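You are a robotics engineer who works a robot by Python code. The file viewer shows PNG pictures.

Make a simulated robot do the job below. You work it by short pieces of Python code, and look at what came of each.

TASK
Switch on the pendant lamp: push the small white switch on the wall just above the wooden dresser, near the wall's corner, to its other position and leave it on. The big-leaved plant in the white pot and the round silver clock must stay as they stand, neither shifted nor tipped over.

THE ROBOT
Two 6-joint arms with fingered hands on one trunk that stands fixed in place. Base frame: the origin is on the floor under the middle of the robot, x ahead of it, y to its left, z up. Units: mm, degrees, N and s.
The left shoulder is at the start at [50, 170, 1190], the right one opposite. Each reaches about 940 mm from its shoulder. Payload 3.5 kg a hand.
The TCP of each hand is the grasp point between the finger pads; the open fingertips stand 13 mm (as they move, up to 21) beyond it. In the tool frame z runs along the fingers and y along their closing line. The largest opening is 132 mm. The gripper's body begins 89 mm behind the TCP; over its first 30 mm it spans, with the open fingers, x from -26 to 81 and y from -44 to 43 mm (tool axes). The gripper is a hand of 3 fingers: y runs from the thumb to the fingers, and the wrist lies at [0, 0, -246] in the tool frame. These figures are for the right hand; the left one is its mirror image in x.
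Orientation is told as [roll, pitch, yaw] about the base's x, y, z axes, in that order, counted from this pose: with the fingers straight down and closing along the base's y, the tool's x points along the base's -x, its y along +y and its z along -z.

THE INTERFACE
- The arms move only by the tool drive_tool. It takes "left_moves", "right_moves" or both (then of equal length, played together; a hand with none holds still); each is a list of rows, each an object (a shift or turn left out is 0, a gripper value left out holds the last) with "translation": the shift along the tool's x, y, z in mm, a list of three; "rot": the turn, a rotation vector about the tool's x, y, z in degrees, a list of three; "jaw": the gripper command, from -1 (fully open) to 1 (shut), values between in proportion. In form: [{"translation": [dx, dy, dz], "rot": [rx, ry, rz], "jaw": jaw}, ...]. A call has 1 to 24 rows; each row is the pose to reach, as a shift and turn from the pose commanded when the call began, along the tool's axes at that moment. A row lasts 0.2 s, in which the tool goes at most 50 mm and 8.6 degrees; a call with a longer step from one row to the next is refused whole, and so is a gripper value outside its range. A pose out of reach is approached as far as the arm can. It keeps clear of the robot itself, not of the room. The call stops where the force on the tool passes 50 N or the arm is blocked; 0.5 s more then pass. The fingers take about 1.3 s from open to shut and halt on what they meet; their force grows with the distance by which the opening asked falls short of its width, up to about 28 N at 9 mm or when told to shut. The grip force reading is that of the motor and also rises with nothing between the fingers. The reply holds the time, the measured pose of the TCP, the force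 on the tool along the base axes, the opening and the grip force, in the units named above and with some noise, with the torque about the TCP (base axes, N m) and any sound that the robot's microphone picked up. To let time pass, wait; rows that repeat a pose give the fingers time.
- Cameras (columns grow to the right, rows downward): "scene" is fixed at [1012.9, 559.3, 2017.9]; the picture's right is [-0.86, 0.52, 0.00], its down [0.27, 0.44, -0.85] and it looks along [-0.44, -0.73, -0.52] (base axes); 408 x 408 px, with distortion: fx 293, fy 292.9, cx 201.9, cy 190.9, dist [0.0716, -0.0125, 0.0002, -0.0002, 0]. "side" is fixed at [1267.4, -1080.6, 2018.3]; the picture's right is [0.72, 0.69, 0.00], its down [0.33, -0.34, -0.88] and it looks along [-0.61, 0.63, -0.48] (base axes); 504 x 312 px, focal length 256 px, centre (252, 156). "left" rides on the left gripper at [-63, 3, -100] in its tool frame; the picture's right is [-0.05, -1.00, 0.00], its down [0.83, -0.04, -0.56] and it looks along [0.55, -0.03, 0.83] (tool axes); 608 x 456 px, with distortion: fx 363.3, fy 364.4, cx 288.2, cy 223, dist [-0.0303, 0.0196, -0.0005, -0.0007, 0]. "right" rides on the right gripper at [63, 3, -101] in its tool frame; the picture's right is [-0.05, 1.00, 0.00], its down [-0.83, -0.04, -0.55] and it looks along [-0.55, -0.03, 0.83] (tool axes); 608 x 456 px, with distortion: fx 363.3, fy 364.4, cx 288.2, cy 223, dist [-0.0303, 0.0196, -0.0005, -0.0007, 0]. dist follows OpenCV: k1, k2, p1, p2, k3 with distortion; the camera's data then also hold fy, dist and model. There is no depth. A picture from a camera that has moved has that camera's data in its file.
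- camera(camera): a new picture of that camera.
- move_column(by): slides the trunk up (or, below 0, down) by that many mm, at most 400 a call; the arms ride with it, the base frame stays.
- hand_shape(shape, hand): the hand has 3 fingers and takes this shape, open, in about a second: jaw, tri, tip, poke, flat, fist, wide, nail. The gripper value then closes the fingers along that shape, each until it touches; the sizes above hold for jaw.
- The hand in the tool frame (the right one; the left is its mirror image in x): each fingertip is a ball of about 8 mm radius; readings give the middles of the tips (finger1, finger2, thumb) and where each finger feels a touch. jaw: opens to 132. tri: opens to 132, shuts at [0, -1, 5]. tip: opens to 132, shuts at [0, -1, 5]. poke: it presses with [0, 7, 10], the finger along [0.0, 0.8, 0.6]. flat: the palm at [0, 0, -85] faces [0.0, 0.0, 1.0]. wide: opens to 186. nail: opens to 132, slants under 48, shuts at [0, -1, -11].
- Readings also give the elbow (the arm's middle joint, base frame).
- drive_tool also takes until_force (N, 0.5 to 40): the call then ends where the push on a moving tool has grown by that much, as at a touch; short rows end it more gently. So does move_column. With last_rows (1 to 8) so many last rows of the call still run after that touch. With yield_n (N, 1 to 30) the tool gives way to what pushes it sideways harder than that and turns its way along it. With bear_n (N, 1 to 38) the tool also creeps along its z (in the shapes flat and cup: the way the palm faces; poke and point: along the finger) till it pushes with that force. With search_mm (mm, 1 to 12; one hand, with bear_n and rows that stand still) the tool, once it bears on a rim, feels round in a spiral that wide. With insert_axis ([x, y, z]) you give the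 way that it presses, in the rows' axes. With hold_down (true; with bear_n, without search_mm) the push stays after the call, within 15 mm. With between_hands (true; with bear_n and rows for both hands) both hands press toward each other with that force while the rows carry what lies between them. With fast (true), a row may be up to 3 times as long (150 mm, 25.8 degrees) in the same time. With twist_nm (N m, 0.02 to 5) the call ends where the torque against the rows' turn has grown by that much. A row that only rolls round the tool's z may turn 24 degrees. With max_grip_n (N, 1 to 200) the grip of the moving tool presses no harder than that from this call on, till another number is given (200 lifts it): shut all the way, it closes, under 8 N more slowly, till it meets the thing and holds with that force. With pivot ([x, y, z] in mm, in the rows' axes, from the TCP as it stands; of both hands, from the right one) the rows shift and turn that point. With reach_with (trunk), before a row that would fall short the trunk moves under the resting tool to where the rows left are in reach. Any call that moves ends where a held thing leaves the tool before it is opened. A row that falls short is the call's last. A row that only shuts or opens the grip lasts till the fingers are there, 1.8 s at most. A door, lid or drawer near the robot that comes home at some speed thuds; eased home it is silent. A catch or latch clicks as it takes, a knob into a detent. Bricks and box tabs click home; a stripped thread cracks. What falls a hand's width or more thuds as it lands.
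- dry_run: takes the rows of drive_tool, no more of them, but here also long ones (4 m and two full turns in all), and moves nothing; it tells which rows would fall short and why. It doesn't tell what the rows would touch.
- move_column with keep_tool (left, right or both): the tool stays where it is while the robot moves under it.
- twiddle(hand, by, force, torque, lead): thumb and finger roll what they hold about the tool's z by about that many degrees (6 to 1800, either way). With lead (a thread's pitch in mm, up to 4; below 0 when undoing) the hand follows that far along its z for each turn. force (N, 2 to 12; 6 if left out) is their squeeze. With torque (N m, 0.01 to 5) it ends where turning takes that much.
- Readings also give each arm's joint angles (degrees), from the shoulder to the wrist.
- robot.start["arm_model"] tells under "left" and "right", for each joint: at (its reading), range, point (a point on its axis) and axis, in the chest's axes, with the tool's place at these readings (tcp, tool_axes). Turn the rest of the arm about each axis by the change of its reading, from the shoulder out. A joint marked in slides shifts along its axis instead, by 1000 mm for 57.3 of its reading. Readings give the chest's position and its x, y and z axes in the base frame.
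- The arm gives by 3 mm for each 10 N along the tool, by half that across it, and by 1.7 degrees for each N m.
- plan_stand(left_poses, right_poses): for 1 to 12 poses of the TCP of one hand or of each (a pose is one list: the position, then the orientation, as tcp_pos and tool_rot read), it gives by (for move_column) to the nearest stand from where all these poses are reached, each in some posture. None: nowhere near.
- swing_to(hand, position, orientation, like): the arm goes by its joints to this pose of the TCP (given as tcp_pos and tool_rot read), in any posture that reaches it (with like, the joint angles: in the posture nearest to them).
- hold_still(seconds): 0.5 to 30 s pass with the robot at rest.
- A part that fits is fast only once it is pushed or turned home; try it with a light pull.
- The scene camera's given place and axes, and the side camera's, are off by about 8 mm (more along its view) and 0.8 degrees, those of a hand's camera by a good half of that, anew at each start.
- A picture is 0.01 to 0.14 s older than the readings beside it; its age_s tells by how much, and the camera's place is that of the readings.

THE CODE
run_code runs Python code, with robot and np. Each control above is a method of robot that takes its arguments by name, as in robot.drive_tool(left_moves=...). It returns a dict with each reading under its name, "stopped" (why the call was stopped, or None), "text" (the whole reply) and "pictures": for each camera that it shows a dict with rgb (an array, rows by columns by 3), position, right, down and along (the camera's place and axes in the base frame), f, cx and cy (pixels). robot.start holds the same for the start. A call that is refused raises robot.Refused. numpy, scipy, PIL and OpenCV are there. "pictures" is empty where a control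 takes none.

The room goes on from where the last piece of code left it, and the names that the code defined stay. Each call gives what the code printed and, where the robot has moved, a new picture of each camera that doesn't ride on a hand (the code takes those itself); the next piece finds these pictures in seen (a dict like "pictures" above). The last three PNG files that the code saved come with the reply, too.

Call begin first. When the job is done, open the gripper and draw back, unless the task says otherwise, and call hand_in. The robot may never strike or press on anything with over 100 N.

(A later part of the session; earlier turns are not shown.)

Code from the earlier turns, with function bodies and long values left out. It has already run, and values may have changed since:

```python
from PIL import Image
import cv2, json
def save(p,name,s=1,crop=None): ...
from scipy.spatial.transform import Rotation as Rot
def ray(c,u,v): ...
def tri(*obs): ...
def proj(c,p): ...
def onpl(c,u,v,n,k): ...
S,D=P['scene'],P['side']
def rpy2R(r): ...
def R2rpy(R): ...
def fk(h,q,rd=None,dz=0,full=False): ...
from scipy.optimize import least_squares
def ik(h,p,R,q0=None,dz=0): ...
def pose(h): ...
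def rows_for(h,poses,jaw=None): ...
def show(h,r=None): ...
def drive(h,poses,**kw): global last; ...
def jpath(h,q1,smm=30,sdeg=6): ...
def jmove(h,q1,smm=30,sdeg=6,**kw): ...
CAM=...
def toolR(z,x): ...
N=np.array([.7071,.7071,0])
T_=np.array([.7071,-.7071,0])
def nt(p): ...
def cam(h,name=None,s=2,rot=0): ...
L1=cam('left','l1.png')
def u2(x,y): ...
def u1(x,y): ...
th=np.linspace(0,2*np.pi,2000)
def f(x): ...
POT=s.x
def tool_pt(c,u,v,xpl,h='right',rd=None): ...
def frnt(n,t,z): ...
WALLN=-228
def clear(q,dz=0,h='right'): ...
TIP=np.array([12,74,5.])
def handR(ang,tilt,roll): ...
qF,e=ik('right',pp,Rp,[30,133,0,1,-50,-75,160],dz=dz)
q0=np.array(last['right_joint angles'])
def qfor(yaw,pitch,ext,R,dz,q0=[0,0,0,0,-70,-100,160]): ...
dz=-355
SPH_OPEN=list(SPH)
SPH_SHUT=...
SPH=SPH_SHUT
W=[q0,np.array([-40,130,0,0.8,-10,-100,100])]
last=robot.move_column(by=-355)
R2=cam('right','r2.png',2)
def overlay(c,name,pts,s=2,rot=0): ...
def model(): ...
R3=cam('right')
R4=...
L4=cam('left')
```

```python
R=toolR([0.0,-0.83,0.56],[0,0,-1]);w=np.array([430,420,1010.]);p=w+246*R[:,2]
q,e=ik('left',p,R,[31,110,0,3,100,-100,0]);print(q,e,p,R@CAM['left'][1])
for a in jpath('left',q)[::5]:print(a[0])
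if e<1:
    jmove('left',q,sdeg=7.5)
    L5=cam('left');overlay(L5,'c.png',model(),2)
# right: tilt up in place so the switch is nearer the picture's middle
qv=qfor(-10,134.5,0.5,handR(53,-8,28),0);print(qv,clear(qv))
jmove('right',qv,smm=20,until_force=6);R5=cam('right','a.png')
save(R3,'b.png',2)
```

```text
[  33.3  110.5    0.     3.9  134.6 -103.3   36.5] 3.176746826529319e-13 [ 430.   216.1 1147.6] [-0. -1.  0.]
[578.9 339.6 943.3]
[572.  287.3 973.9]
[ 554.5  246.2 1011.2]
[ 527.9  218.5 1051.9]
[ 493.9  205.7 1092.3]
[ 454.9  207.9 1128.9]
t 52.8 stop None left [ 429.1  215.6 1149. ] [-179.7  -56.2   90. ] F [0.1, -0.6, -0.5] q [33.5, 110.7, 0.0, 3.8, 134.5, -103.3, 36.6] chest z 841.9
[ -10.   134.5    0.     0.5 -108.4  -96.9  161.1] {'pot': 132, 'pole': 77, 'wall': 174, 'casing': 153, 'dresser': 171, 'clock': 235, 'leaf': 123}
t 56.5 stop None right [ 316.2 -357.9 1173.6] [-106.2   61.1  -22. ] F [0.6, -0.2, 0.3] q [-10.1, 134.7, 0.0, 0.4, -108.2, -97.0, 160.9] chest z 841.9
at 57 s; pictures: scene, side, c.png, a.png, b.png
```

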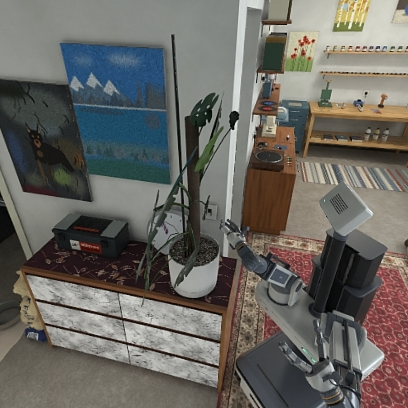

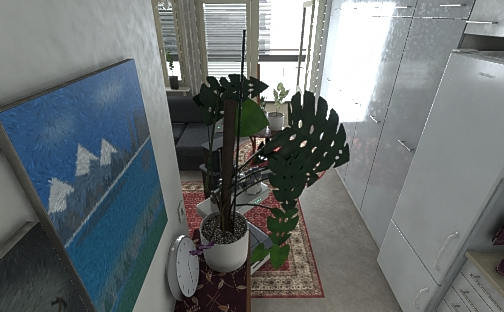

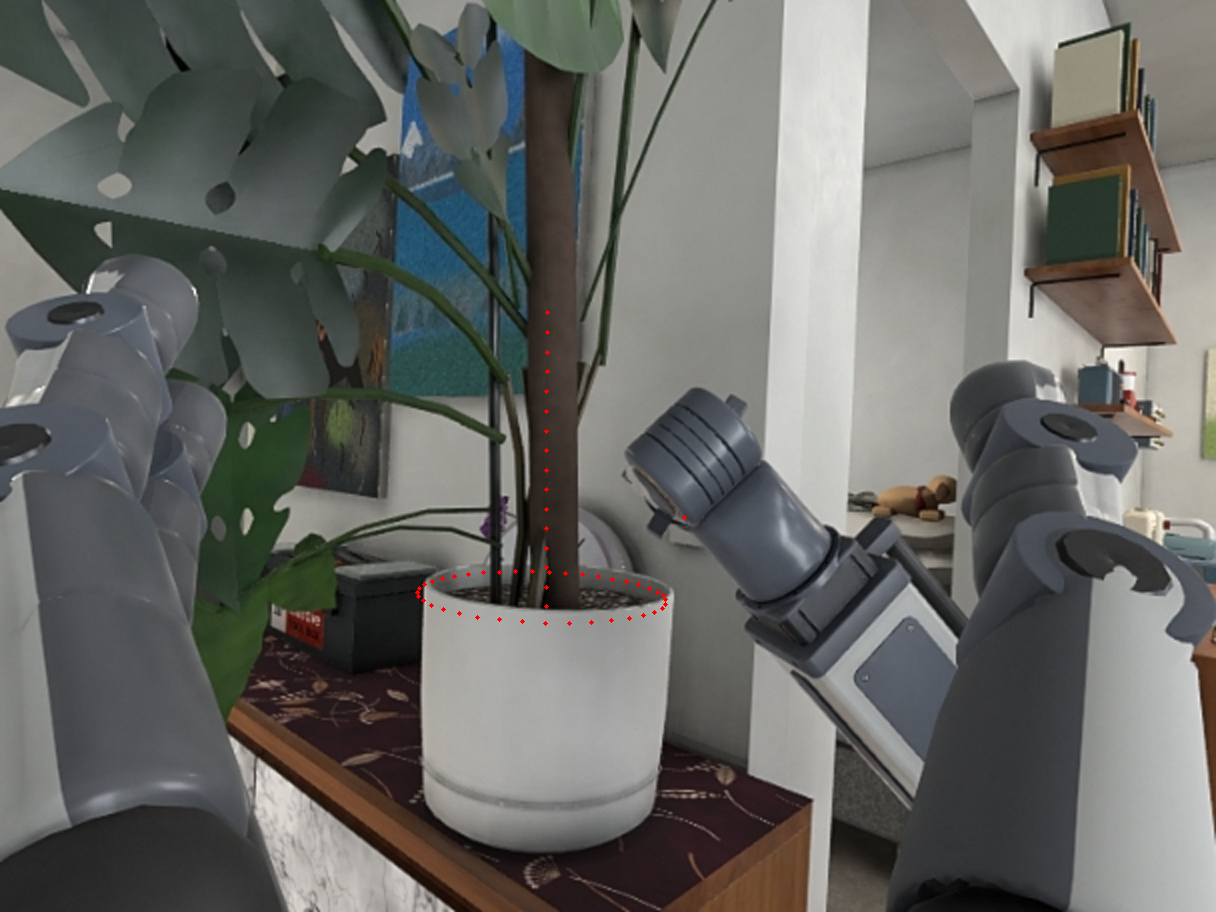

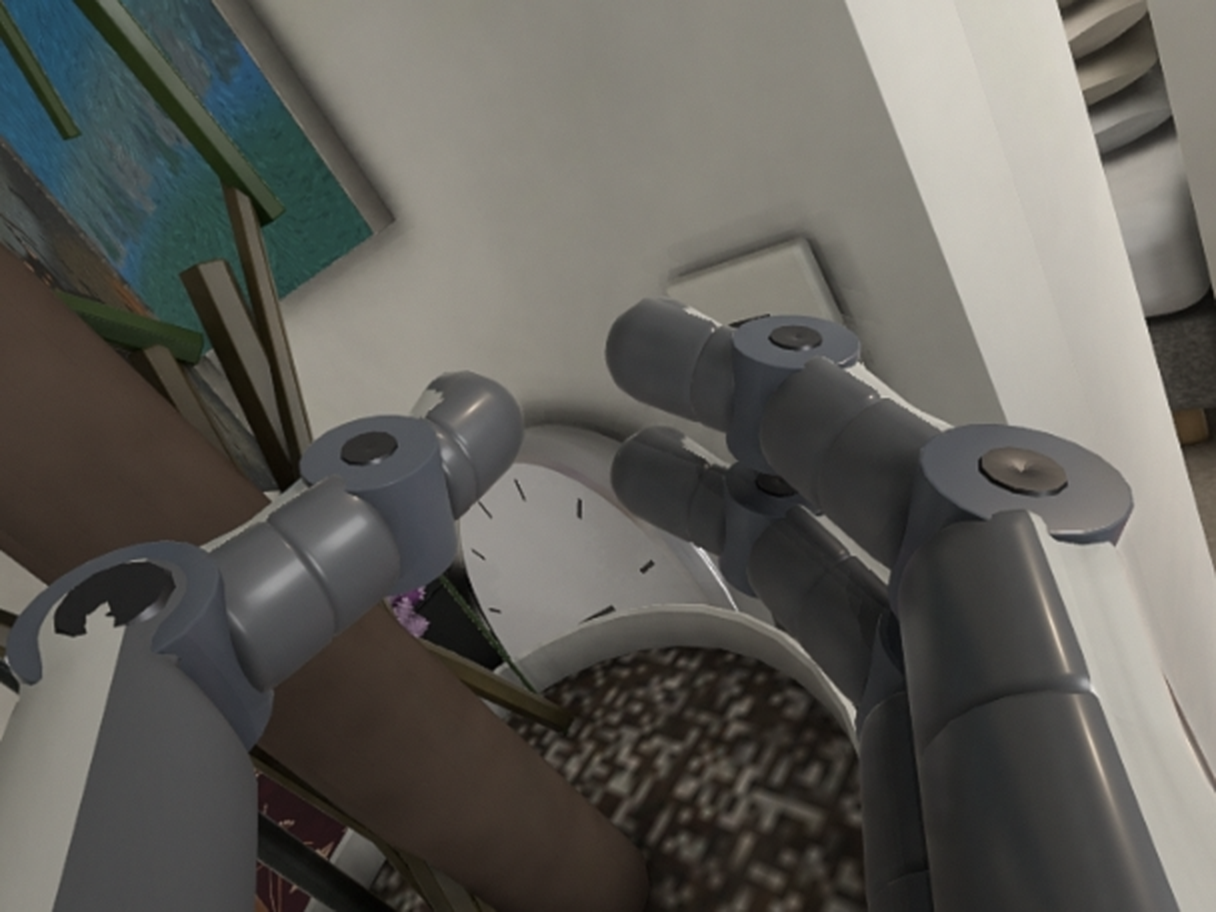

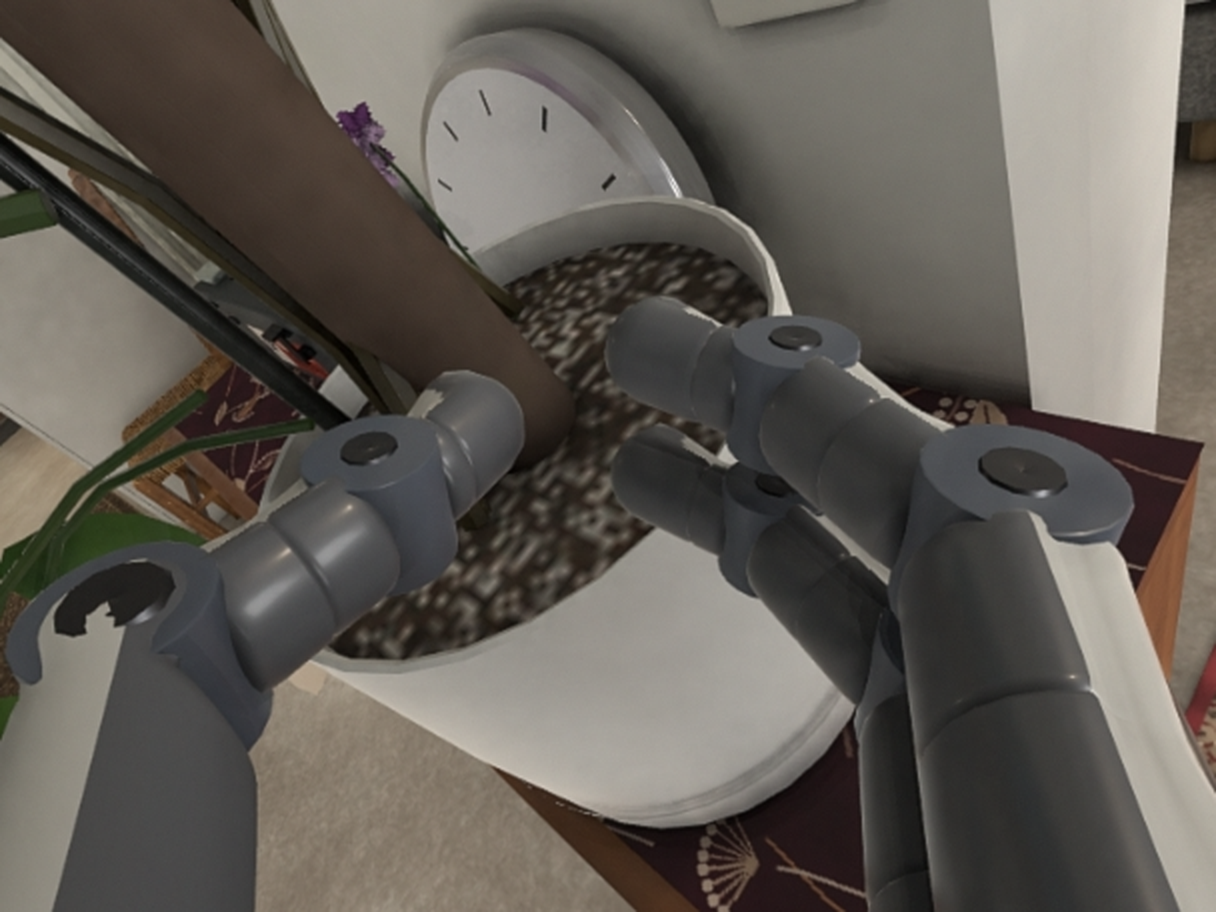

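```python
E=[(R2,[(605,0),(650,115),(695,225),(455,0)]),(R3,[(240,10),(400,205),(560,385),(10,35),(200,215),(400,375)]),(R4,[(0,270),(160,365),(300,450),(0,535),(330,655)]),(R5,[(0,248),(140,380),(270,495),(520,720),(630,835),(0,535),(270,755),(440,900)]),(L5,[(527,300),(530,450),(577,300),(578,550)])]
def f(x):
    a=np.array([x[0],x[1],1100]);d=np.array([x[2],x[3],1.]);o=[]
    for c,pts in E:
        for uv in pts:
            p,r=ray(c,*u1(*uv));n=np.cross(r,d);o.append(abs((p-a)@n)/np.linalg.norm(n)-x[4])
    return o
s=least_squares(f,[435,-420,0,0,25]);PO=s.x;print(PO,PO[2:4]*100,nt(np.array([*PO[:2],1100])),s.fun)
rims=[(R2,[(398,310),(520,398),(915,135),(800,68),(680,90),(860,255),(440,230)]),(R3,[(690,198),(560,215),(770,260),(400,672),(320,655),(560,600)]),(R4,[(560,340),(715,560),(660,770),(570,890)]),(L5,[(420,590),(675,592),(540,612),(620,570)])]
def f(x):
    o=[]
    for c,pts in rims:
        for uv in pts:
            p,r=ray(c,*u1(*uv));cc=np.stack([x[0]+x[3]*np.cos(th),x[1]+x[3]*np.sin(th),x[2]+0*th],1)-p
            o.append(np.min(np.linalg.norm(np.cross(cc,r),axis=1)))
    return o
s=least_squares(f,POT,diff_step=1e-3);POT=s.x;print(POT,nt(POT[:3]),s.fun)
for nm,obs in [('tick12',[(R3,545,119),(R4,416,259),(R5,580,508)]),('tick1',[(R3,609,182),(R4,497,316),(R5,647,567)]),('plateBL',[(R3,720,27),(R4,591,150)]),('painting',[(R5,373,234),(L5,572,397)])]:
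    p,e=tri(*[(c,*u1(a,b)) for c,a,b in obs]);print(nm,nt(p),e)
```

```text
[ 434.9 -432.2    0.     0.1   25.8] [5.  8.9] [   1.9  613.1 1100. ] [ 0.6 -0.9 -1.6  0.1 -0.8 -3.3 -2.5 -0.6  1.8 -3.1  0.6  2.   3.3  0.7 -2.9 -1.3 -1.2  0.6  3.8  1.  -2.   1.3  6.2  0.3 -1.6 -0.3  0.1]
[ 436.4 -450.   994.1  133.3] [ -9.6 626.7 994.1] [0.1 0.4 1.3 0.5 2.7 0.9 0.8 0.7 3.1 0.3 2.4 1.1 1.3 0.2 2.3 0.5 2.3 3.1 3.5 1.7 3.4]
tick12 [-192.7  749.9 1011.9] [1.  1.1 1.4]
tick1 [-184.2  709.6  970.9] [0.9 1.1 1.1]
plateBL [-242.5  639.7 1023. ] [0.5 0.5]
painting [-211.8  798.6 1218. ] [1.4 1.4]
at 57 s; pictures: none, as the robot has not moved
```

```python
def clear(q,dz=0,h='right',sph=None):
    p,R,pts=fk(h,q,dz=dz,full=True)
    sp=[(p+R@np.array(a,float),r) for a,r in (sph or SPH)]
    sp+=[(pts[1]+(pts[5]-pts[1])*s,70) for s in(.3,.5,.7)]
    out={}
    def mn(k,v): out[k]=min(out.get(k,1e9),v)
    for c,r in sp:
        n,t,z=nt(c)
        dr=np.hypot(*(c[:2]-POT[:2]))-POT[3];mn('pot',np.hypot(max(dr,0),max(z-POT[2],0))-r)
        mn('pole',np.linalg.norm(c[:2]-PO[:2]-PO[2:4]*(z-1100))-PO[4]-r)
        mn('wall',np.hypot(max(n-WALLN,0),max(500-t,0))-r)
        mn('clock',np.linalg.norm([max(n+160,0),max(660-t,0),max(z-1050,0)])-r)
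    return {k:int(v) for k,v in out.items()}
def pathclear(q1,sph=None):
    a=np.array(last['right_joint angles']);cs=[clear(a+(q1-a)*s,sph=sph) for s in np.linspace(0,1,10)]
    return {k:min(c[k] for c in cs) for k in cs[0]}
qv=qfor(-10,134.5,0.5,handR(56,3,28),0);print(qv,pathclear(qv))
jmove('right',qv,smm=20,until_force=6);robot.hold_still(seconds=.5);R6=cam('right','a.png')
qv=qfor(6,134.5,0.5,handR(59,11,30),0);print(qv,pathclear(qv))
if min(pathclear(qv).values())>30:
    jmove('right',qv,smm=20,until_force=6);robot.hold_still(seconds=.5);R7=cam('right','b.png');L6=cam('left','c.png')
```

```text
[ -10.   134.5    0.     0.5 -102.9 -107.   162.1] {'pot': 103, 'pole': 89, 'wall': 170, 'clock': 225}
t 58.9 stop None right [ 300.2 -359.6 1127.5] [-84.5  61.5  -6.3] F [0.3, 0.6, 0.5] q [-9.8, 134.5, 0.0, 0.3, -103.1, -106.7, 162.3] chest z 841.9
[   6.   134.5    0.     0.5  -87.6 -103.4  166.5] {'pot': 64, 'pole': 60, 'wall': 103, 'clock': 143}
t 63.3 stop None right [ 294.4 -436.6 1091.1] [-68.2  58.3   5.1] F [-1.1, 0.0, 0.1] q [6.1, 134.6, 0.0, 0.3, -87.1, -103.4, 166.4] chest z 841.9
at 64 s; pictures: scene, side, a.png, b.png, c.png
```

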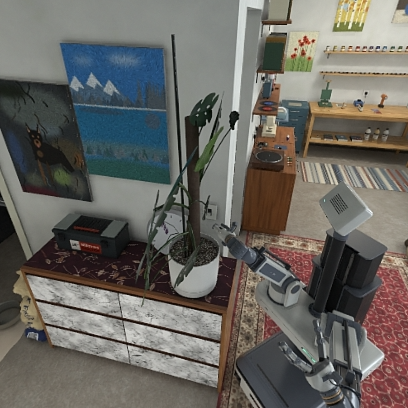

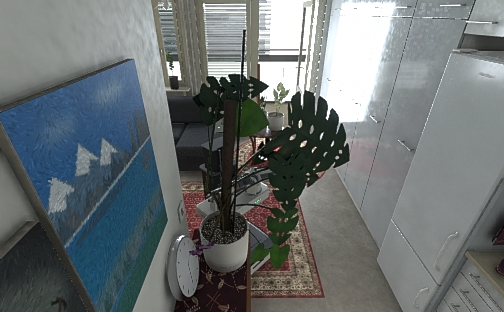

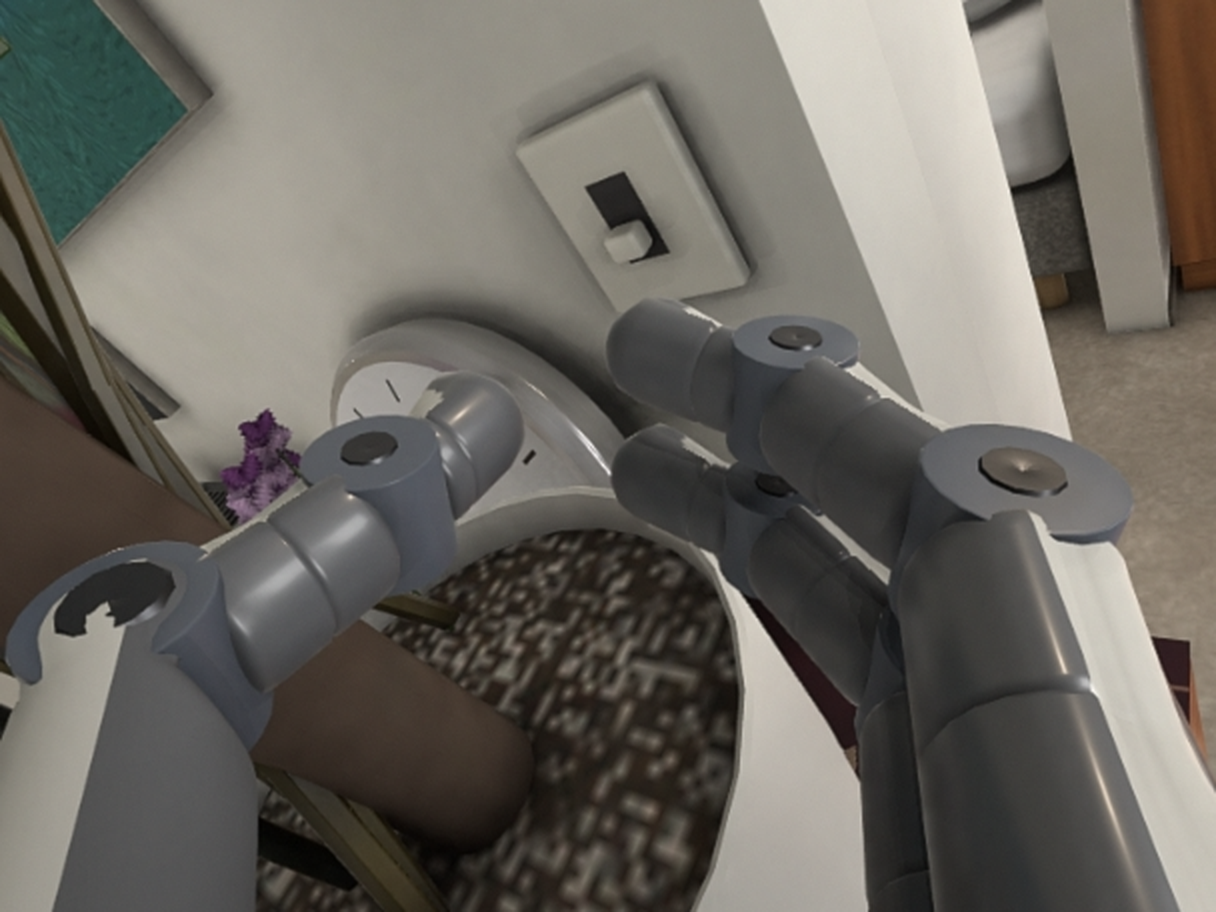

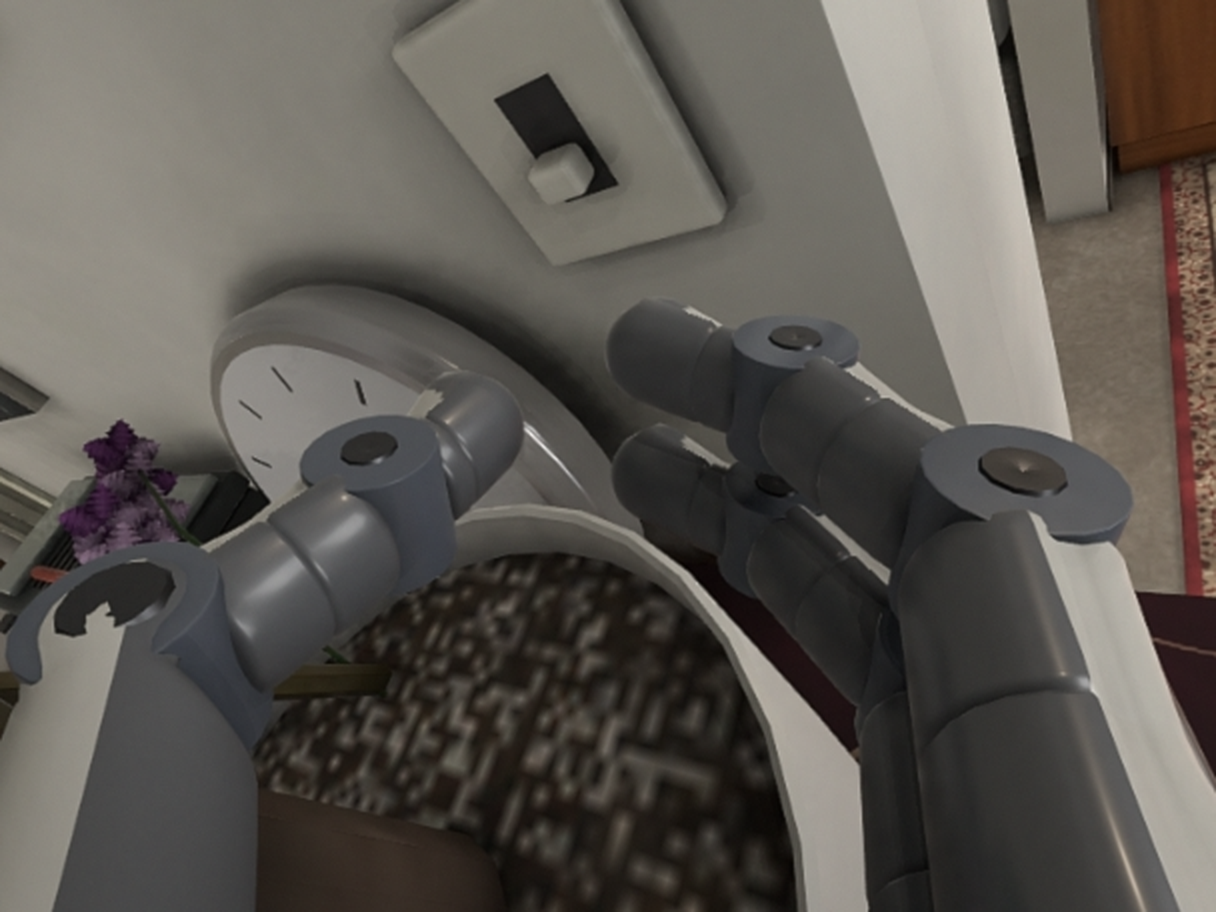

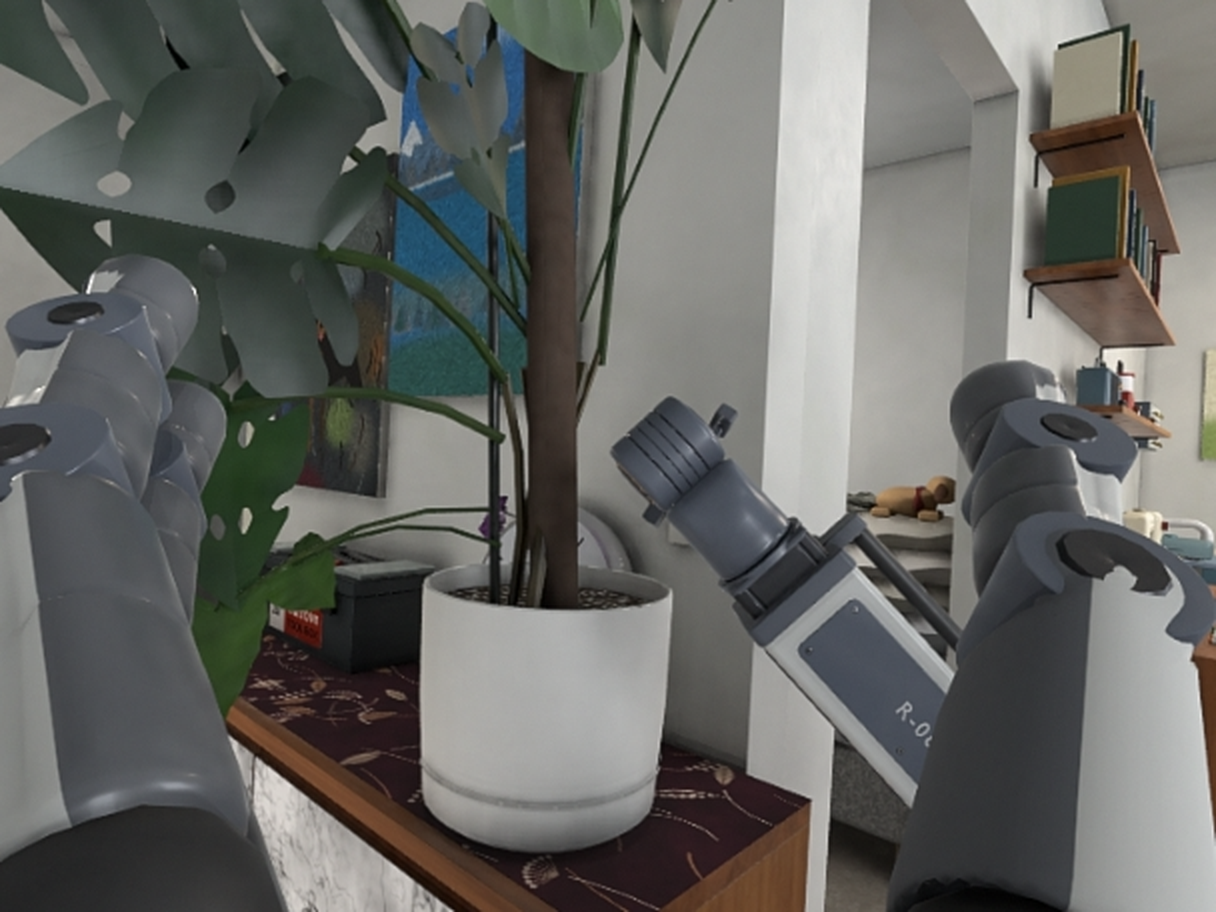

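```python
F={'slotTL':[(R6,585,187),(R7,495,99)],'slotTR':[(R6,624,171),(R7,548,73)],'slotBR':[(R4,646,74),(R6,669,252),(R7,618,185)],'slotBL':[(R4,602,88),(R6,632,263),(R7,566,202)],
'plTL':[(R5,668,285),(R6,516,152),(R7,393,52)],'plBL':[(R3,720,27),(R4,591,150),(R7,555,266)],'plBR':[(R4,731,110),(R6,746,283),(R7,721,221)],'plTR':[(R5,798,243),(R6,648,86)],'tick12':[(R3,545,119),(R4,416,259),(R5,580,508),(R7,361,391)]}
for k,obs in F.items():
    p,e=tri(*[(c,*u1(a,b)) for c,a,b in obs]);print(k,nt(p),e)
p,R=pose('right');print(last['right_fingertips'])
print(proj(R7,np.array([p+R@np.array(a) for a in last['right_fingertips']]))*2+.5)
save(R7,'a.png',10,(230,20,330,120));save(R6,'b.png',10,(270,70,350,150))
```

```text
slotTL [ 238.   199.4 1261.8] [0.3 0.3]
slotTR [-293.6  628.2 1075.7] [0. 0.]
slotBR [-238.9  587.2 1051.4] [0.7 1.  0.4]
slotBL [-234.3  606.8 1053.5] [1.2 1.7 0.5]
plTL [-230.2  626.4 1123.9] [1.  0.5 0.5]
plBL [-240.6  637.8 1023.9] [0.7 0.3 0.4]
plBR [-245.7  562.  1022.4] [0.5 1.2 1. ]
plTR [-232.5  552.5 1124.3] [0.4 0.4]
tick12 [-198.1  757.9 1008.5] [0.8 1.3 1.9 1.1]
[[12.2, 13.5, 5.7], [-11.9, 13.9, 4.8], [-0.2, -15.8, 3.7]]
[[660.  342. ]
 [661.4 468.9]
 [484.6 423.7]]
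at 64 s; pictures: a.png, b.png
```

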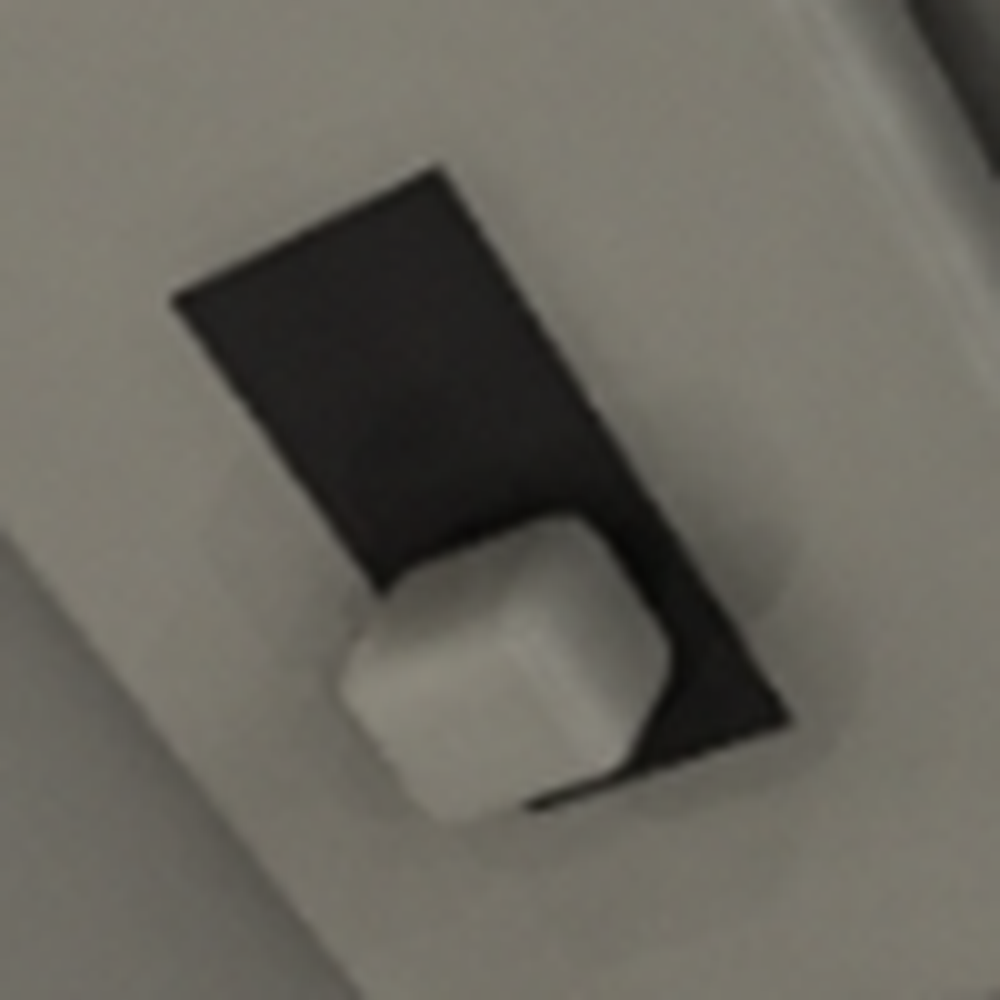

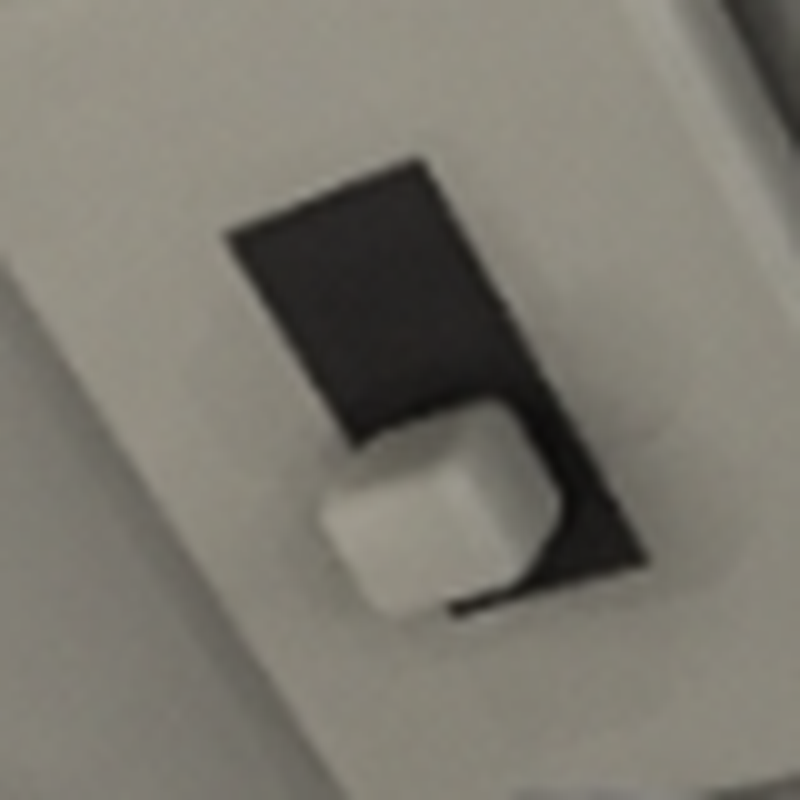

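```python
def z10(x,y,ox,oy,s=10): return (ox+x/s-.5,oy+y/s-.5)
OBS=[]  # (cam, name, u, v, sigma)
def add(c,nm,uv,sg=.7): OBS.append((c,nm,uv[0],uv[1],sg))
for k,uv in {'sTL':(171,297),'sTR':(440,162),'sBR':(793,719),'kTR':(515,640),'kTL':(338,685)}.items(): add(R7,k,z10(*uv,230,20),.3 if k[0]=='s' else 1)
for k,uv in {'sTL':(224,235),'sTR':(421,155),'sBR':(651,565),'kTR':(455,470),'kTL':(318,513)}.items(): add(R6,k,z10(*uv,270,70),.3 if k[0]=='s' else 1)
add(R4,'sBR',u1(646,74),.5)
for k in('plTL','plBL','plBR','plTR','tick12'):
    for c,a,b in F[k]: add(c,k,u1(a,b),1 if k!='tick12' else .5)
for c,a,b in[(R3,609,182),(R4,497,316),(R5,647,567),(R6,530,458)]: add(c,'tick1',u1(a,b),.5)
for c,a,b in[(R3,485,102),(R4,349,246),(R5,520,490),(R6,392,390),(R7,282,379)]: add(c,'tick11',u1(a,b),.5)
for c,a,b in[(R5,373,234),(R6,188,111)]: add(c,'paint',u1(a,b),1)
add(L1,'plTR',u1(308,576));add(L1,'plBR',u1(296,489));add(L1,'plTL',u1(372,566));add(L1,'plBL',u1(358,486))
add(S,'plTR',(217,204.5),1.)
TIPOBS=[((12.1,13.7,5.2),u1(655,345)),((-12,13.8,5),u1(655,469)),((0,-15.5,3.9),u1(478,418))]
def solve():
    cams=[]
    for o in OBS:
        if not any(o[0] is c for c in cams):cams.append(o[0])
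    free=['tick12','tick1','tick11','paint']
    def pts(x):
        n0,t0,z0,a,sw,sh,pw,ph,kz,kn=x[:10]
        Rz=Rot.from_euler('z',a,degrees=True).as_matrix();n=Rz@N;t=Rz@T_;u=np.array([0,0,1.]);c=frnt(n0,t0,z0)
        d={}
        for k,(i,j) in{'TL':(1,1),'TR':(-1,1),'BL':(1,-1),'BR':(-1,-1)}.items():
            d['s'+k]=c+i*sw/2*t+j*sh/2*u;d['pl'+k]=c+i*pw/2*t+j*ph/2*u-n
            d['k'+k]=c+kn*n+i*x[10]/2*t+(kz+j*x[11]/2)*u
        for i,k in enumerate(free):d[k]=x[18+3*i:21+3*i]
        return d
    def adj(c,dx,m=None):
        Rc=np.stack([c['right'],c['down'],c['along']],1);p=np.array(c['position'],float)
        if m is not None: p=p+Rc@m[:3];Rc=Rc@Rot.from_rotvec(m[3:],degrees=True).as_matrix()
        p=p+dx[:3];Rc=Rot.from_rotvec(dx[3:],degrees=True).as_matrix()@Rc
        return dict(c,position=p,right=Rc[:,0],down=Rc[:,1],along=Rc[:,2])
    def f(x):
        d=pts(x);o=[];m=x[12:18]
        for i,c in enumerate(cams):
            dx=x[30+6*i:36+6*i];isR=not(c is L1 or c is S)
            cc=adj(c,dx,m if isR else None)
            ob=[a for a in OBS if a[0] is c]
            pr=proj(cc,np.array([d[a[1]] for a in ob]))
            o+=list(((pr-np.array([a[2:4] for a in ob]))/np.array([[a[4]] for a in ob])).ravel())
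            o+=list(dx/(np.array([.7]*3+[.12]*3) if isR else np.array([7]*3+[.7]*3)))
        cc=adj(R7,np.zeros(6),m)
        for a,uv in TIPOBS:o+=list((proj(cc,P7[0]+P7[1]@np.array(a))[0]-uv)/3)
        o+=list(m/np.array([3,3,3,.4,.4,.4]))+[x[3]/1.5,(x[11]-13)/2]
        return np.array(o)
    x0=np.r_[-235,595,1073,0,20,42,80,100,-8,12,14,13,np.zeros(6),frnt(-195,755,1010),frnt(-185,710,970),frnt(-195,800,1000),frnt(-212,798,1218),np.zeros(6*len(cams))]
    s=least_squares(f,x0);cov=np.linalg.inv(s.jac.T@s.jac)
    print('cost',s.cost,len(s.fun));print('n t z ang sw sh pw ph kz kn kw kh',s.x[:12]);print('sd',np.sqrt(np.diag(cov))[:12]);print('mount',s.x[12:18])
    return s.x
P7=pose('right')
X=solve()
```

```text
cost 23.77741542156853 140
n t z ang sw sh pw ph kz kn kw kh [-244.9  603.  1070.1    0.2   24.3   44.5   79.2   99.2   -7.8   14.3   15.9   13. ]
sd [3.8 3.3 2.4 0.8 0.5 0.7 1.4 1.3 1.1 0.7 1.  2. ]
mount [ 1.9  0.4  1.9  0.2 -0.4  0.3]
at 64 s; pictures: none, as the robot has not moved
```

```python
WALLN=-245
for ang,tilt,roll in[(40,11,35),(38,13,35),(42,11,35),(40,13,37)]:
    Rp=handR(ang,tilt,roll)
    for tp in[(-200,580,1042),(-234,603,1040),(-234,603,1070)]:
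        q,e=ik('right',frnt(*tp)-Rp@TIP,Rp,[30,133,0,1,-50,-75,160]);print(ang,tilt,roll,tp,q,round(e,1),clear(q,sph=SPH_OPEN))
qv=qfor(20,134,0.5,handR(51,11,34),0);print(qv,pathclear(qv),clear(qv,sph=SPH_OPEN));p,R=fk('right',qv);print(nt(p+R@TIP))
```

```text
40 11 35 (-200, 580, 1042) [ 26.8 133.4   0.    0.  -59.4 -76.6 164.5] 6.1 {'pot': 38, 'pole': 31, 'wall': 38, 'clock': 63}
40 11 35 (-234, 603, 1040) [ 34.1 131.9   0.    0.1 -53.9 -70.5 162.7] 0.0 {'pot': 48, 'pole': 49, 'wall': 3, 'clock': 43}
40 11 35 (-234, 603, 1070) [ 34.1 134.8   0.    1.2 -53.1 -72.2 160.3] 0.0 {'pot': 70, 'pole': 50, 'wall': 3, 'clock': 43}
38 13 35 (-200, 580, 1042) [ 27.8 134.9   0.    0.  -55.4 -77.  161.7] 5.3 {'pot': 41, 'pole': 35, 'wall': 38, 'clock': 64}
38 13 35 (-234, 603, 1040) [ 35.2 133.3   0.    0.1 -49.7 -71.2 159.7] 0.0 {'pot': 51, 'pole': 54, 'wall': 3, 'clock': 44}
38 13 35 (-234, 603, 1070) [ 35.2 136.1   0.    1.3 -49.  -73.  157.5] 0.0 {'pot': 75, 'pole': 56, 'wall': 3, 'clock': 44}
42 11 35 (-200, 580, 1042) [ 26.5 132.6   0.    0.  -61.3 -77.1 166.1] 1.3 {'pot': 36, 'pole': 30, 'wall': 37, 'clock': 65}
42 11 35 (-234, 603, 1040) [ 33.6 131.2   0.    0.4 -56.2 -71.7 164.6] 0.0 {'pot': 47, 'pole': 44, 'wall': 3, 'clock': 42}
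42 11 35 (-234, 603, 1070) [ 33.6 134.1   0.    1.6 -55.4 -73.3 162. ] 0.0 {'pot': 65, 'pole': 45, 'wall': 3, 'clock': 42}
40 13 37 (-200, 580, 1042) [ 27.6 134.3   0.    0.  -57.3 -77.4 165.1] 0.0 {'pot': 38, 'pole': 36, 'wall': 37, 'clock': 66}
40 13 37 (-234, 603, 1040) [ 34.8 132.8   0.    0.5 -51.8 -72.3 163.3] 0.0 {'pot': 51, 'pole': 50, 'wall': 3, 'clock': 43}
40 13 37 (-234, 603, 1070) [ 34.8 135.6   0.    1.7 -51.2 -74.  161. ] 0.0 {'pot': 73, 'pole': 52, 'wall': 3, 'clock': 43}
[ 20.  134.    0.    0.5 -72.4 -87.8 168.3] {'pot': 59, 'pole': 39, 'wall': 76, 'clock': 71} {'pot': 53, 'pole': 39, 'wall': 50, 'clock': 85}
[-186.3  532.4 1057.9]
at 64 s; pictures: none, as the robot has not moved
```

```python
jmove('right',qv,smm=15,until_force=4)
if not last['stopped']:
    last=robot.drive_tool(right_moves=[{'jaw':-1}]*3);print(last['right_fingertips'],last['stopped'],last['right_ft_force'])
    SPH=SPH_OPEN
    robot.hold_still(seconds=.5);R8=cam('right','a.png')
    Rp=handR(40,13,37)
    q,e=ik('right',frnt(-210,592,1044)-Rp@TIP,Rp,[30,133,0,1,-50,-75,160]);print(q,e,pathclear(q))
    jmove('right',q,smm=10,until_force=4)
    last=robot.hold_still(seconds=.5);R9=cam('right','b.png');L7=cam('left','c.png')
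    p,R=pose('right');print('tip',nt(p+R@TIP))
```

```text
t 67.6 stop None right [ 312.  -517.3 1089.3] [-70.9  54.7   9.5] F [0.5, -0.3, 0.2] q [20.4, 133.9, 0.0, 0.3, -72.3, -87.7, 168.2] chest z 841.8
[[11.8, 74.4, 4.6], [-11.6, 74.4, 5.0], [-0.9, -75.1, 3.8]] None [-0.1, 0.0, -0.4]
[ 30.  133.7   0.    0.5 -55.5 -75.6 164.7] 5.927889174783515e-13 {'pot': 42, 'pole': 36, 'wall': 27, 'clock': 54}
t 72.6 stop None right [ 336.1 -564.1 1078.8] [-69.2  50.9  21.7] F [0.3, -0.3, -0.3] q [30.5, 133.8, 0.0, 0.3, -55.1, -75.3, 164.5] chest z 841.8
tip [-210.1  591.8 1043.4]
at 73 s; pictures: scene, side, a.png, b.png, c.png
```

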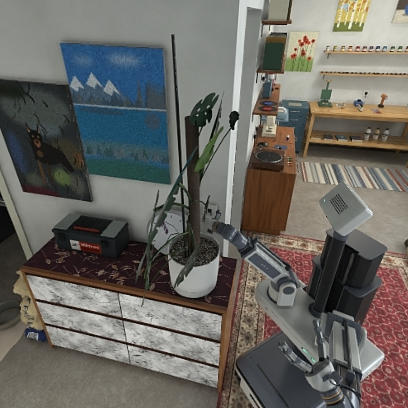

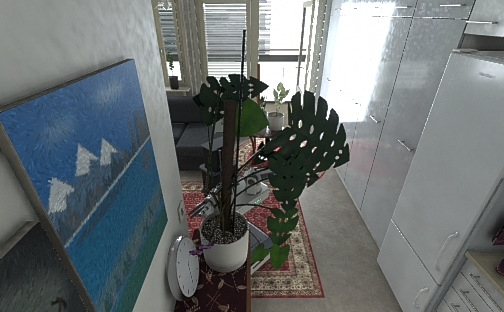

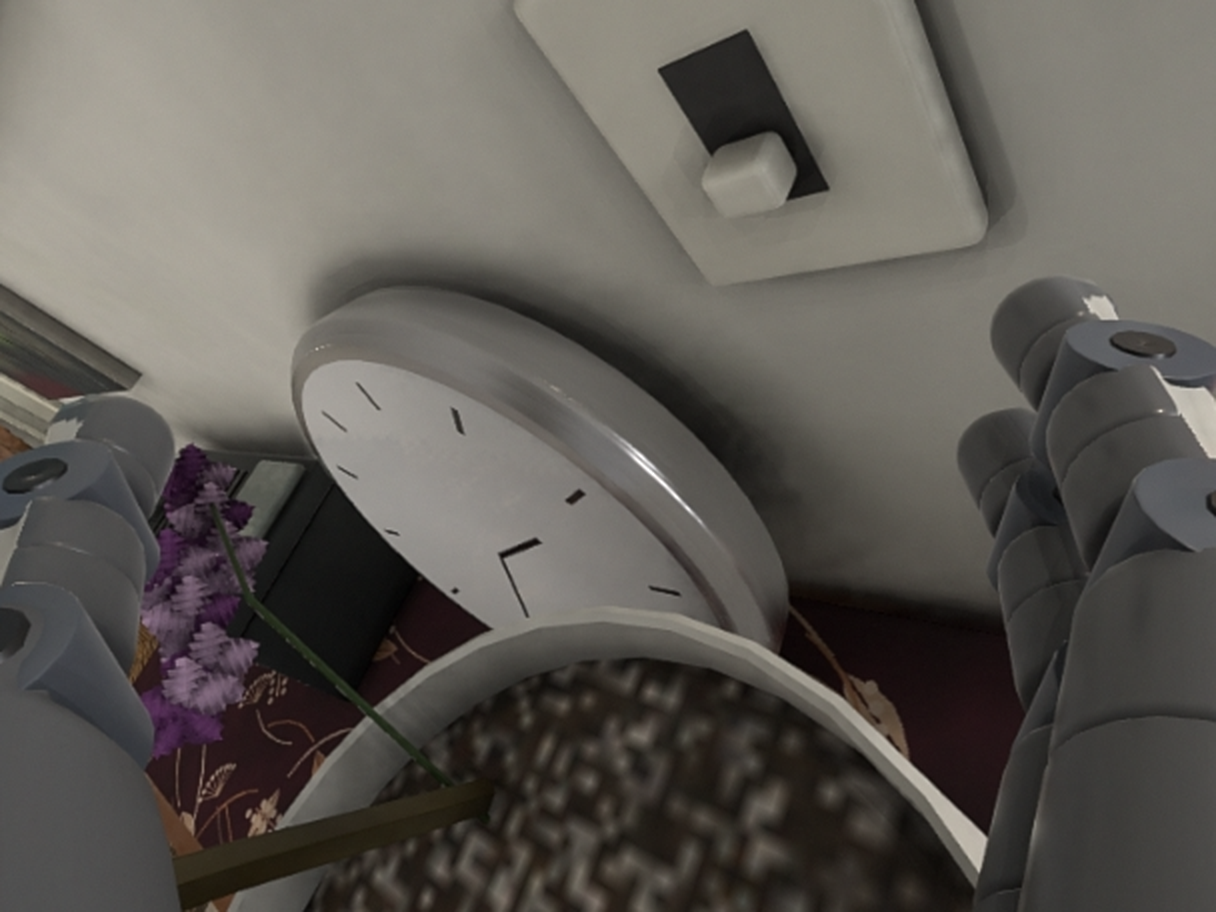

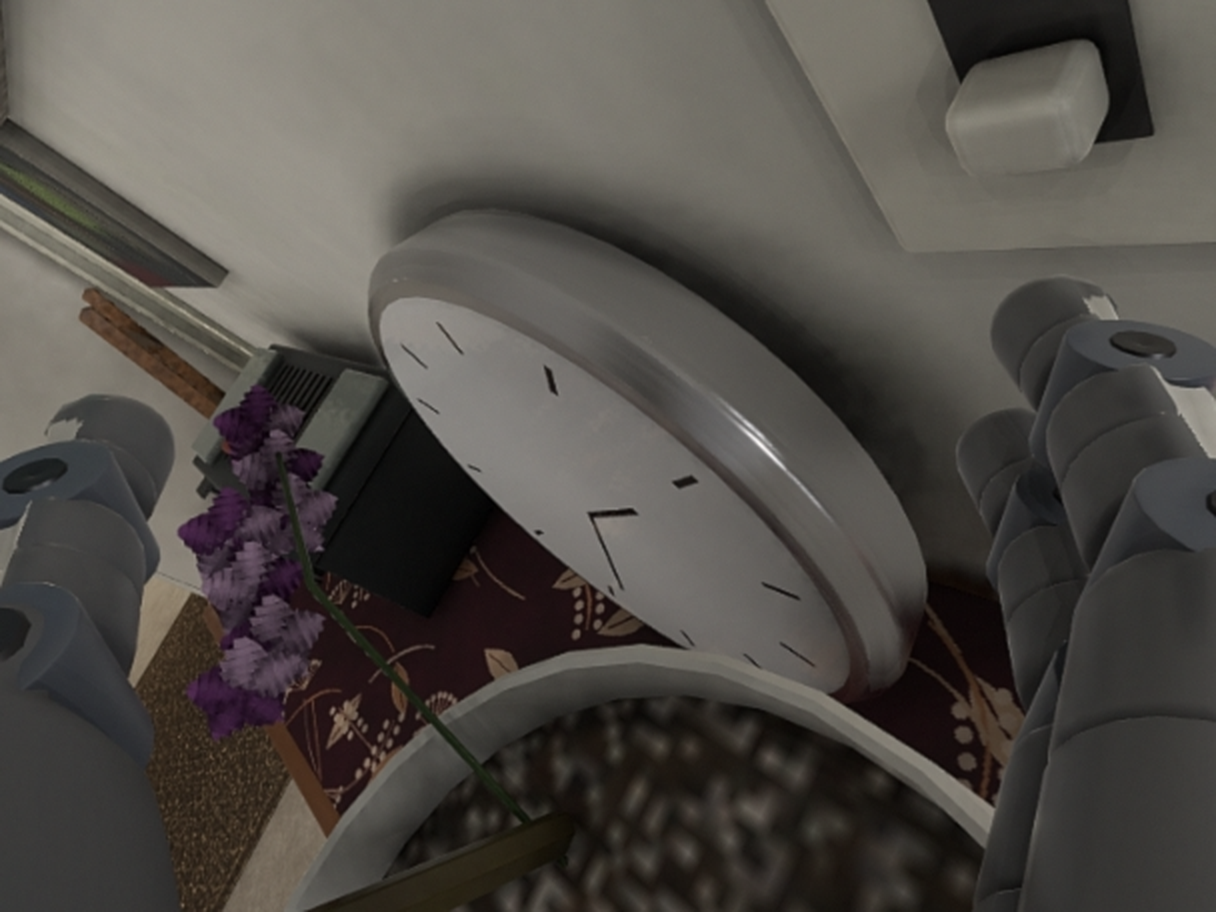

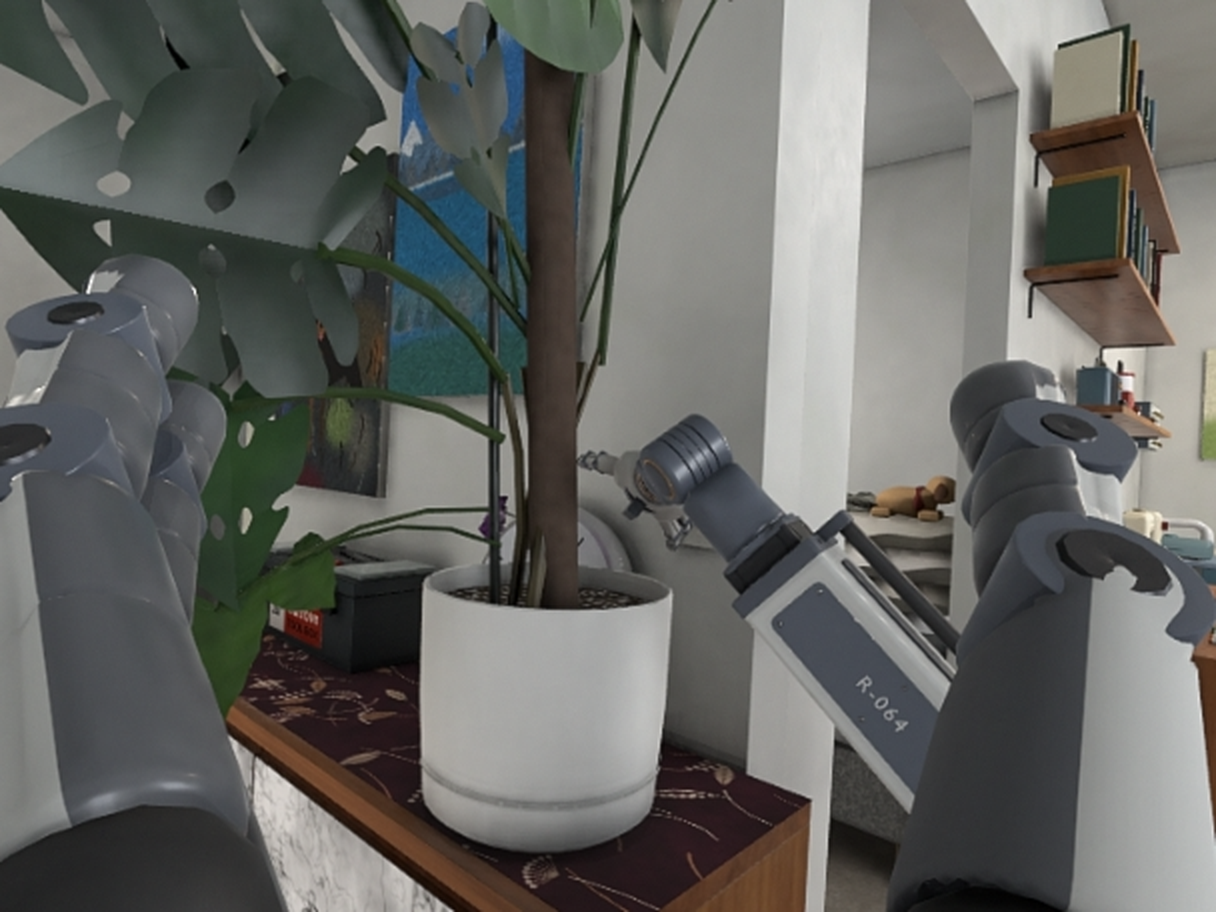

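```python
for k,uv in{'sTL':(658,69),'sTR':(748,29),'sBR':(830,190)}.items():add(R8,k,u1(*uv),.5)
add(R8,'plBL',u1(714,286),1.2);add(R8,'plBR',u1(980,243),1.5);add(R8,'plTL',u1(514,8),1.5)
add(R8,'kTR',u1(757,164),1.5);add(R8,'kTL',u1(701,179),1.5);add(R8,'kBL',u1(724,218),1.5)
add(R8,'tick12',u1(458,421),.5);add(R8,'tick1',u1(575,496),.5);add(R8,'tick11',u1(369,396),.5)
add(R9,'sBR',u1(1155,135),.5);add(R9,'plBL',u1(906,252),1.2)
add(R9,'kTR',u1(1058,100),2.5);add(R9,'kTL',u1(946,120),2.5);add(R9,'kBL',u1(970,176),2.5)
add(R9,'tick12',u1(550,380),.5);add(R9,'tick1',u1(685,482),.5);add(R9,'tick11',u1(450,337),.5)
TIPOBS+=[((12,74.3,4.9),u1(1050,330)),((-12,74.3,4.9),u1(1005,455)),((0,-75,3.9),u1(112,450))]
X=solve()
for nm,obs in[('flower top',[(R8,190,447),(R9,258,387),(R7,121,421),(R4,212,267)]),('stem knee',[(R8,247,596),(R9,312,590)])]:
    p,e=tri(*[(c,*u1(a,b)) for c,a,b in obs]);print(nm,nt(p),e)
p,R=pose('right');print([nt(p+R@np.array(a)) for a in last['right_fingertips']])
```

```text
cost 38.591390150027024 198
n t z ang sw sh pw ph kz kn kw kh [-240.8  598.7 1070.8   -0.    23.8   43.6   77.2   97.    -6.7   13.7   15.3   11.7]
sd [1.2 1.1 1.  0.5 0.3 0.3 0.7 0.6 0.4 0.4 0.5 0.7]
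mount [ 2.1 -0.6  3.1  0.  -0.2  0.4]
flower top [-146.4  862.7 1064.2] [0.5 0.3 0.7 0.5]
stem knee [-100.3  748.3 1051. ] [1.1 1.1]
[array([-210. ,  591.4, 1043.1]), array([-196.7,  597.5, 1024.8]), array([-123.5,  685.6, 1121.5])]
at 73 s; pictures: none, as the robot has not moved
```

```python
def tipnow():
    p,R=pose('right');return nt(p+R@np.array(last['right_fingertips'][0]))
def tipline(goal,step,**kw):
    p,R=pose('right');a=p+R@TIP;b=frnt(*goal);n=int(np.ceil(np.linalg.norm(b-a)/step));assert n<=24
    r=drive('right',[(p+(b-a)*(i+1)/n,R) for i in range(n)],**kw);print('tip',tipnow());return r
tipline((-224,600,1043),4,until_force=3)
if not last['stopped']:
    r=tipline((-235,600,1043),.7,until_force=2);print(r['text'])
R10=cam('right','a.png')
```

```text
t 74.4 stop None right [ 332.6 -581.  1079.5] [-69.2  50.9  21.7] F [1.3, 0.2, -0.4] q [33.2, 133.3, 0.0, 0.5, -52.9, -73.4, 163.6] chest z 841.9
tip [-224.5  600.9 1043.8]
t 78.0 stop None right [ 322.9 -586.5 1078.2] [-69.2  50.9  21.7] F [0.6, 0.5, -0.5] q [35.1, 133.5, 0.0, 0.3, -51.4, -72.4, 162.7] chest z 841.9
tip [-235.2  597.9 1042.5]
time: 78.0
left_tcp_pos: [429.4, 215.2, 1148.9]
left_tool_rot: [-179.6, -56.2, 89.6]
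left_ft_force: [-0.8, -0.1, -0.3]
left_wrist_torque: [0.02, -0.01, -0.03]
left_gripper_width: 132.0
left_grip_force: 0.1
left_shape: jaw
left_fingertips: [[-12.2, 73.6, 4.6], [12.1, 73.3, 5.2], [0.6, -74.5, 4.2]]
left_joint angles: [33.5, 110.7, 0.0, 3.8, 134.4, -103.3, 36.8]
left_elbow: [349.2, 368.6, 971.9]
right_tcp_pos: [322.9, -586.5, 1078.2]
right_tool_rot: [-69.2, 50.9, 21.7]
right_ft_force: [0.6, 0.5, -0.5]
right_wrist_torque: [0.02, 0.01, -0.01]
right_gripper_width: 130.7
right_grip_force: 0.0
right_shape: jaw
right_fingertips: [[11.8, 74.4, 4.6], [-11.6, 74.4, 5.0], [-0.9, -75.1, 3.8]]
right_touch: [[16.0, 81.4, 11.0], -, -]
right_joint angles: [35.1, 133.5, 0.0, 0.3, -51.4, -72.4, 162.7]
right_elbow: [242.8, -305.8, 1062.1]
right joints allow a turn about the tool's z of: [10.0, -330.0]
trunk travel left (down, up): [-320.0, 390.0]
chest position: [-0.6, -0.4, 841.9]
chest axes: [[1.0, 0.0, -0.0005], [0.0, 1.0, 0.0], [0.0005, 0.0, 1.0]]
at 78 s; pictures: scene, side, a.png
```

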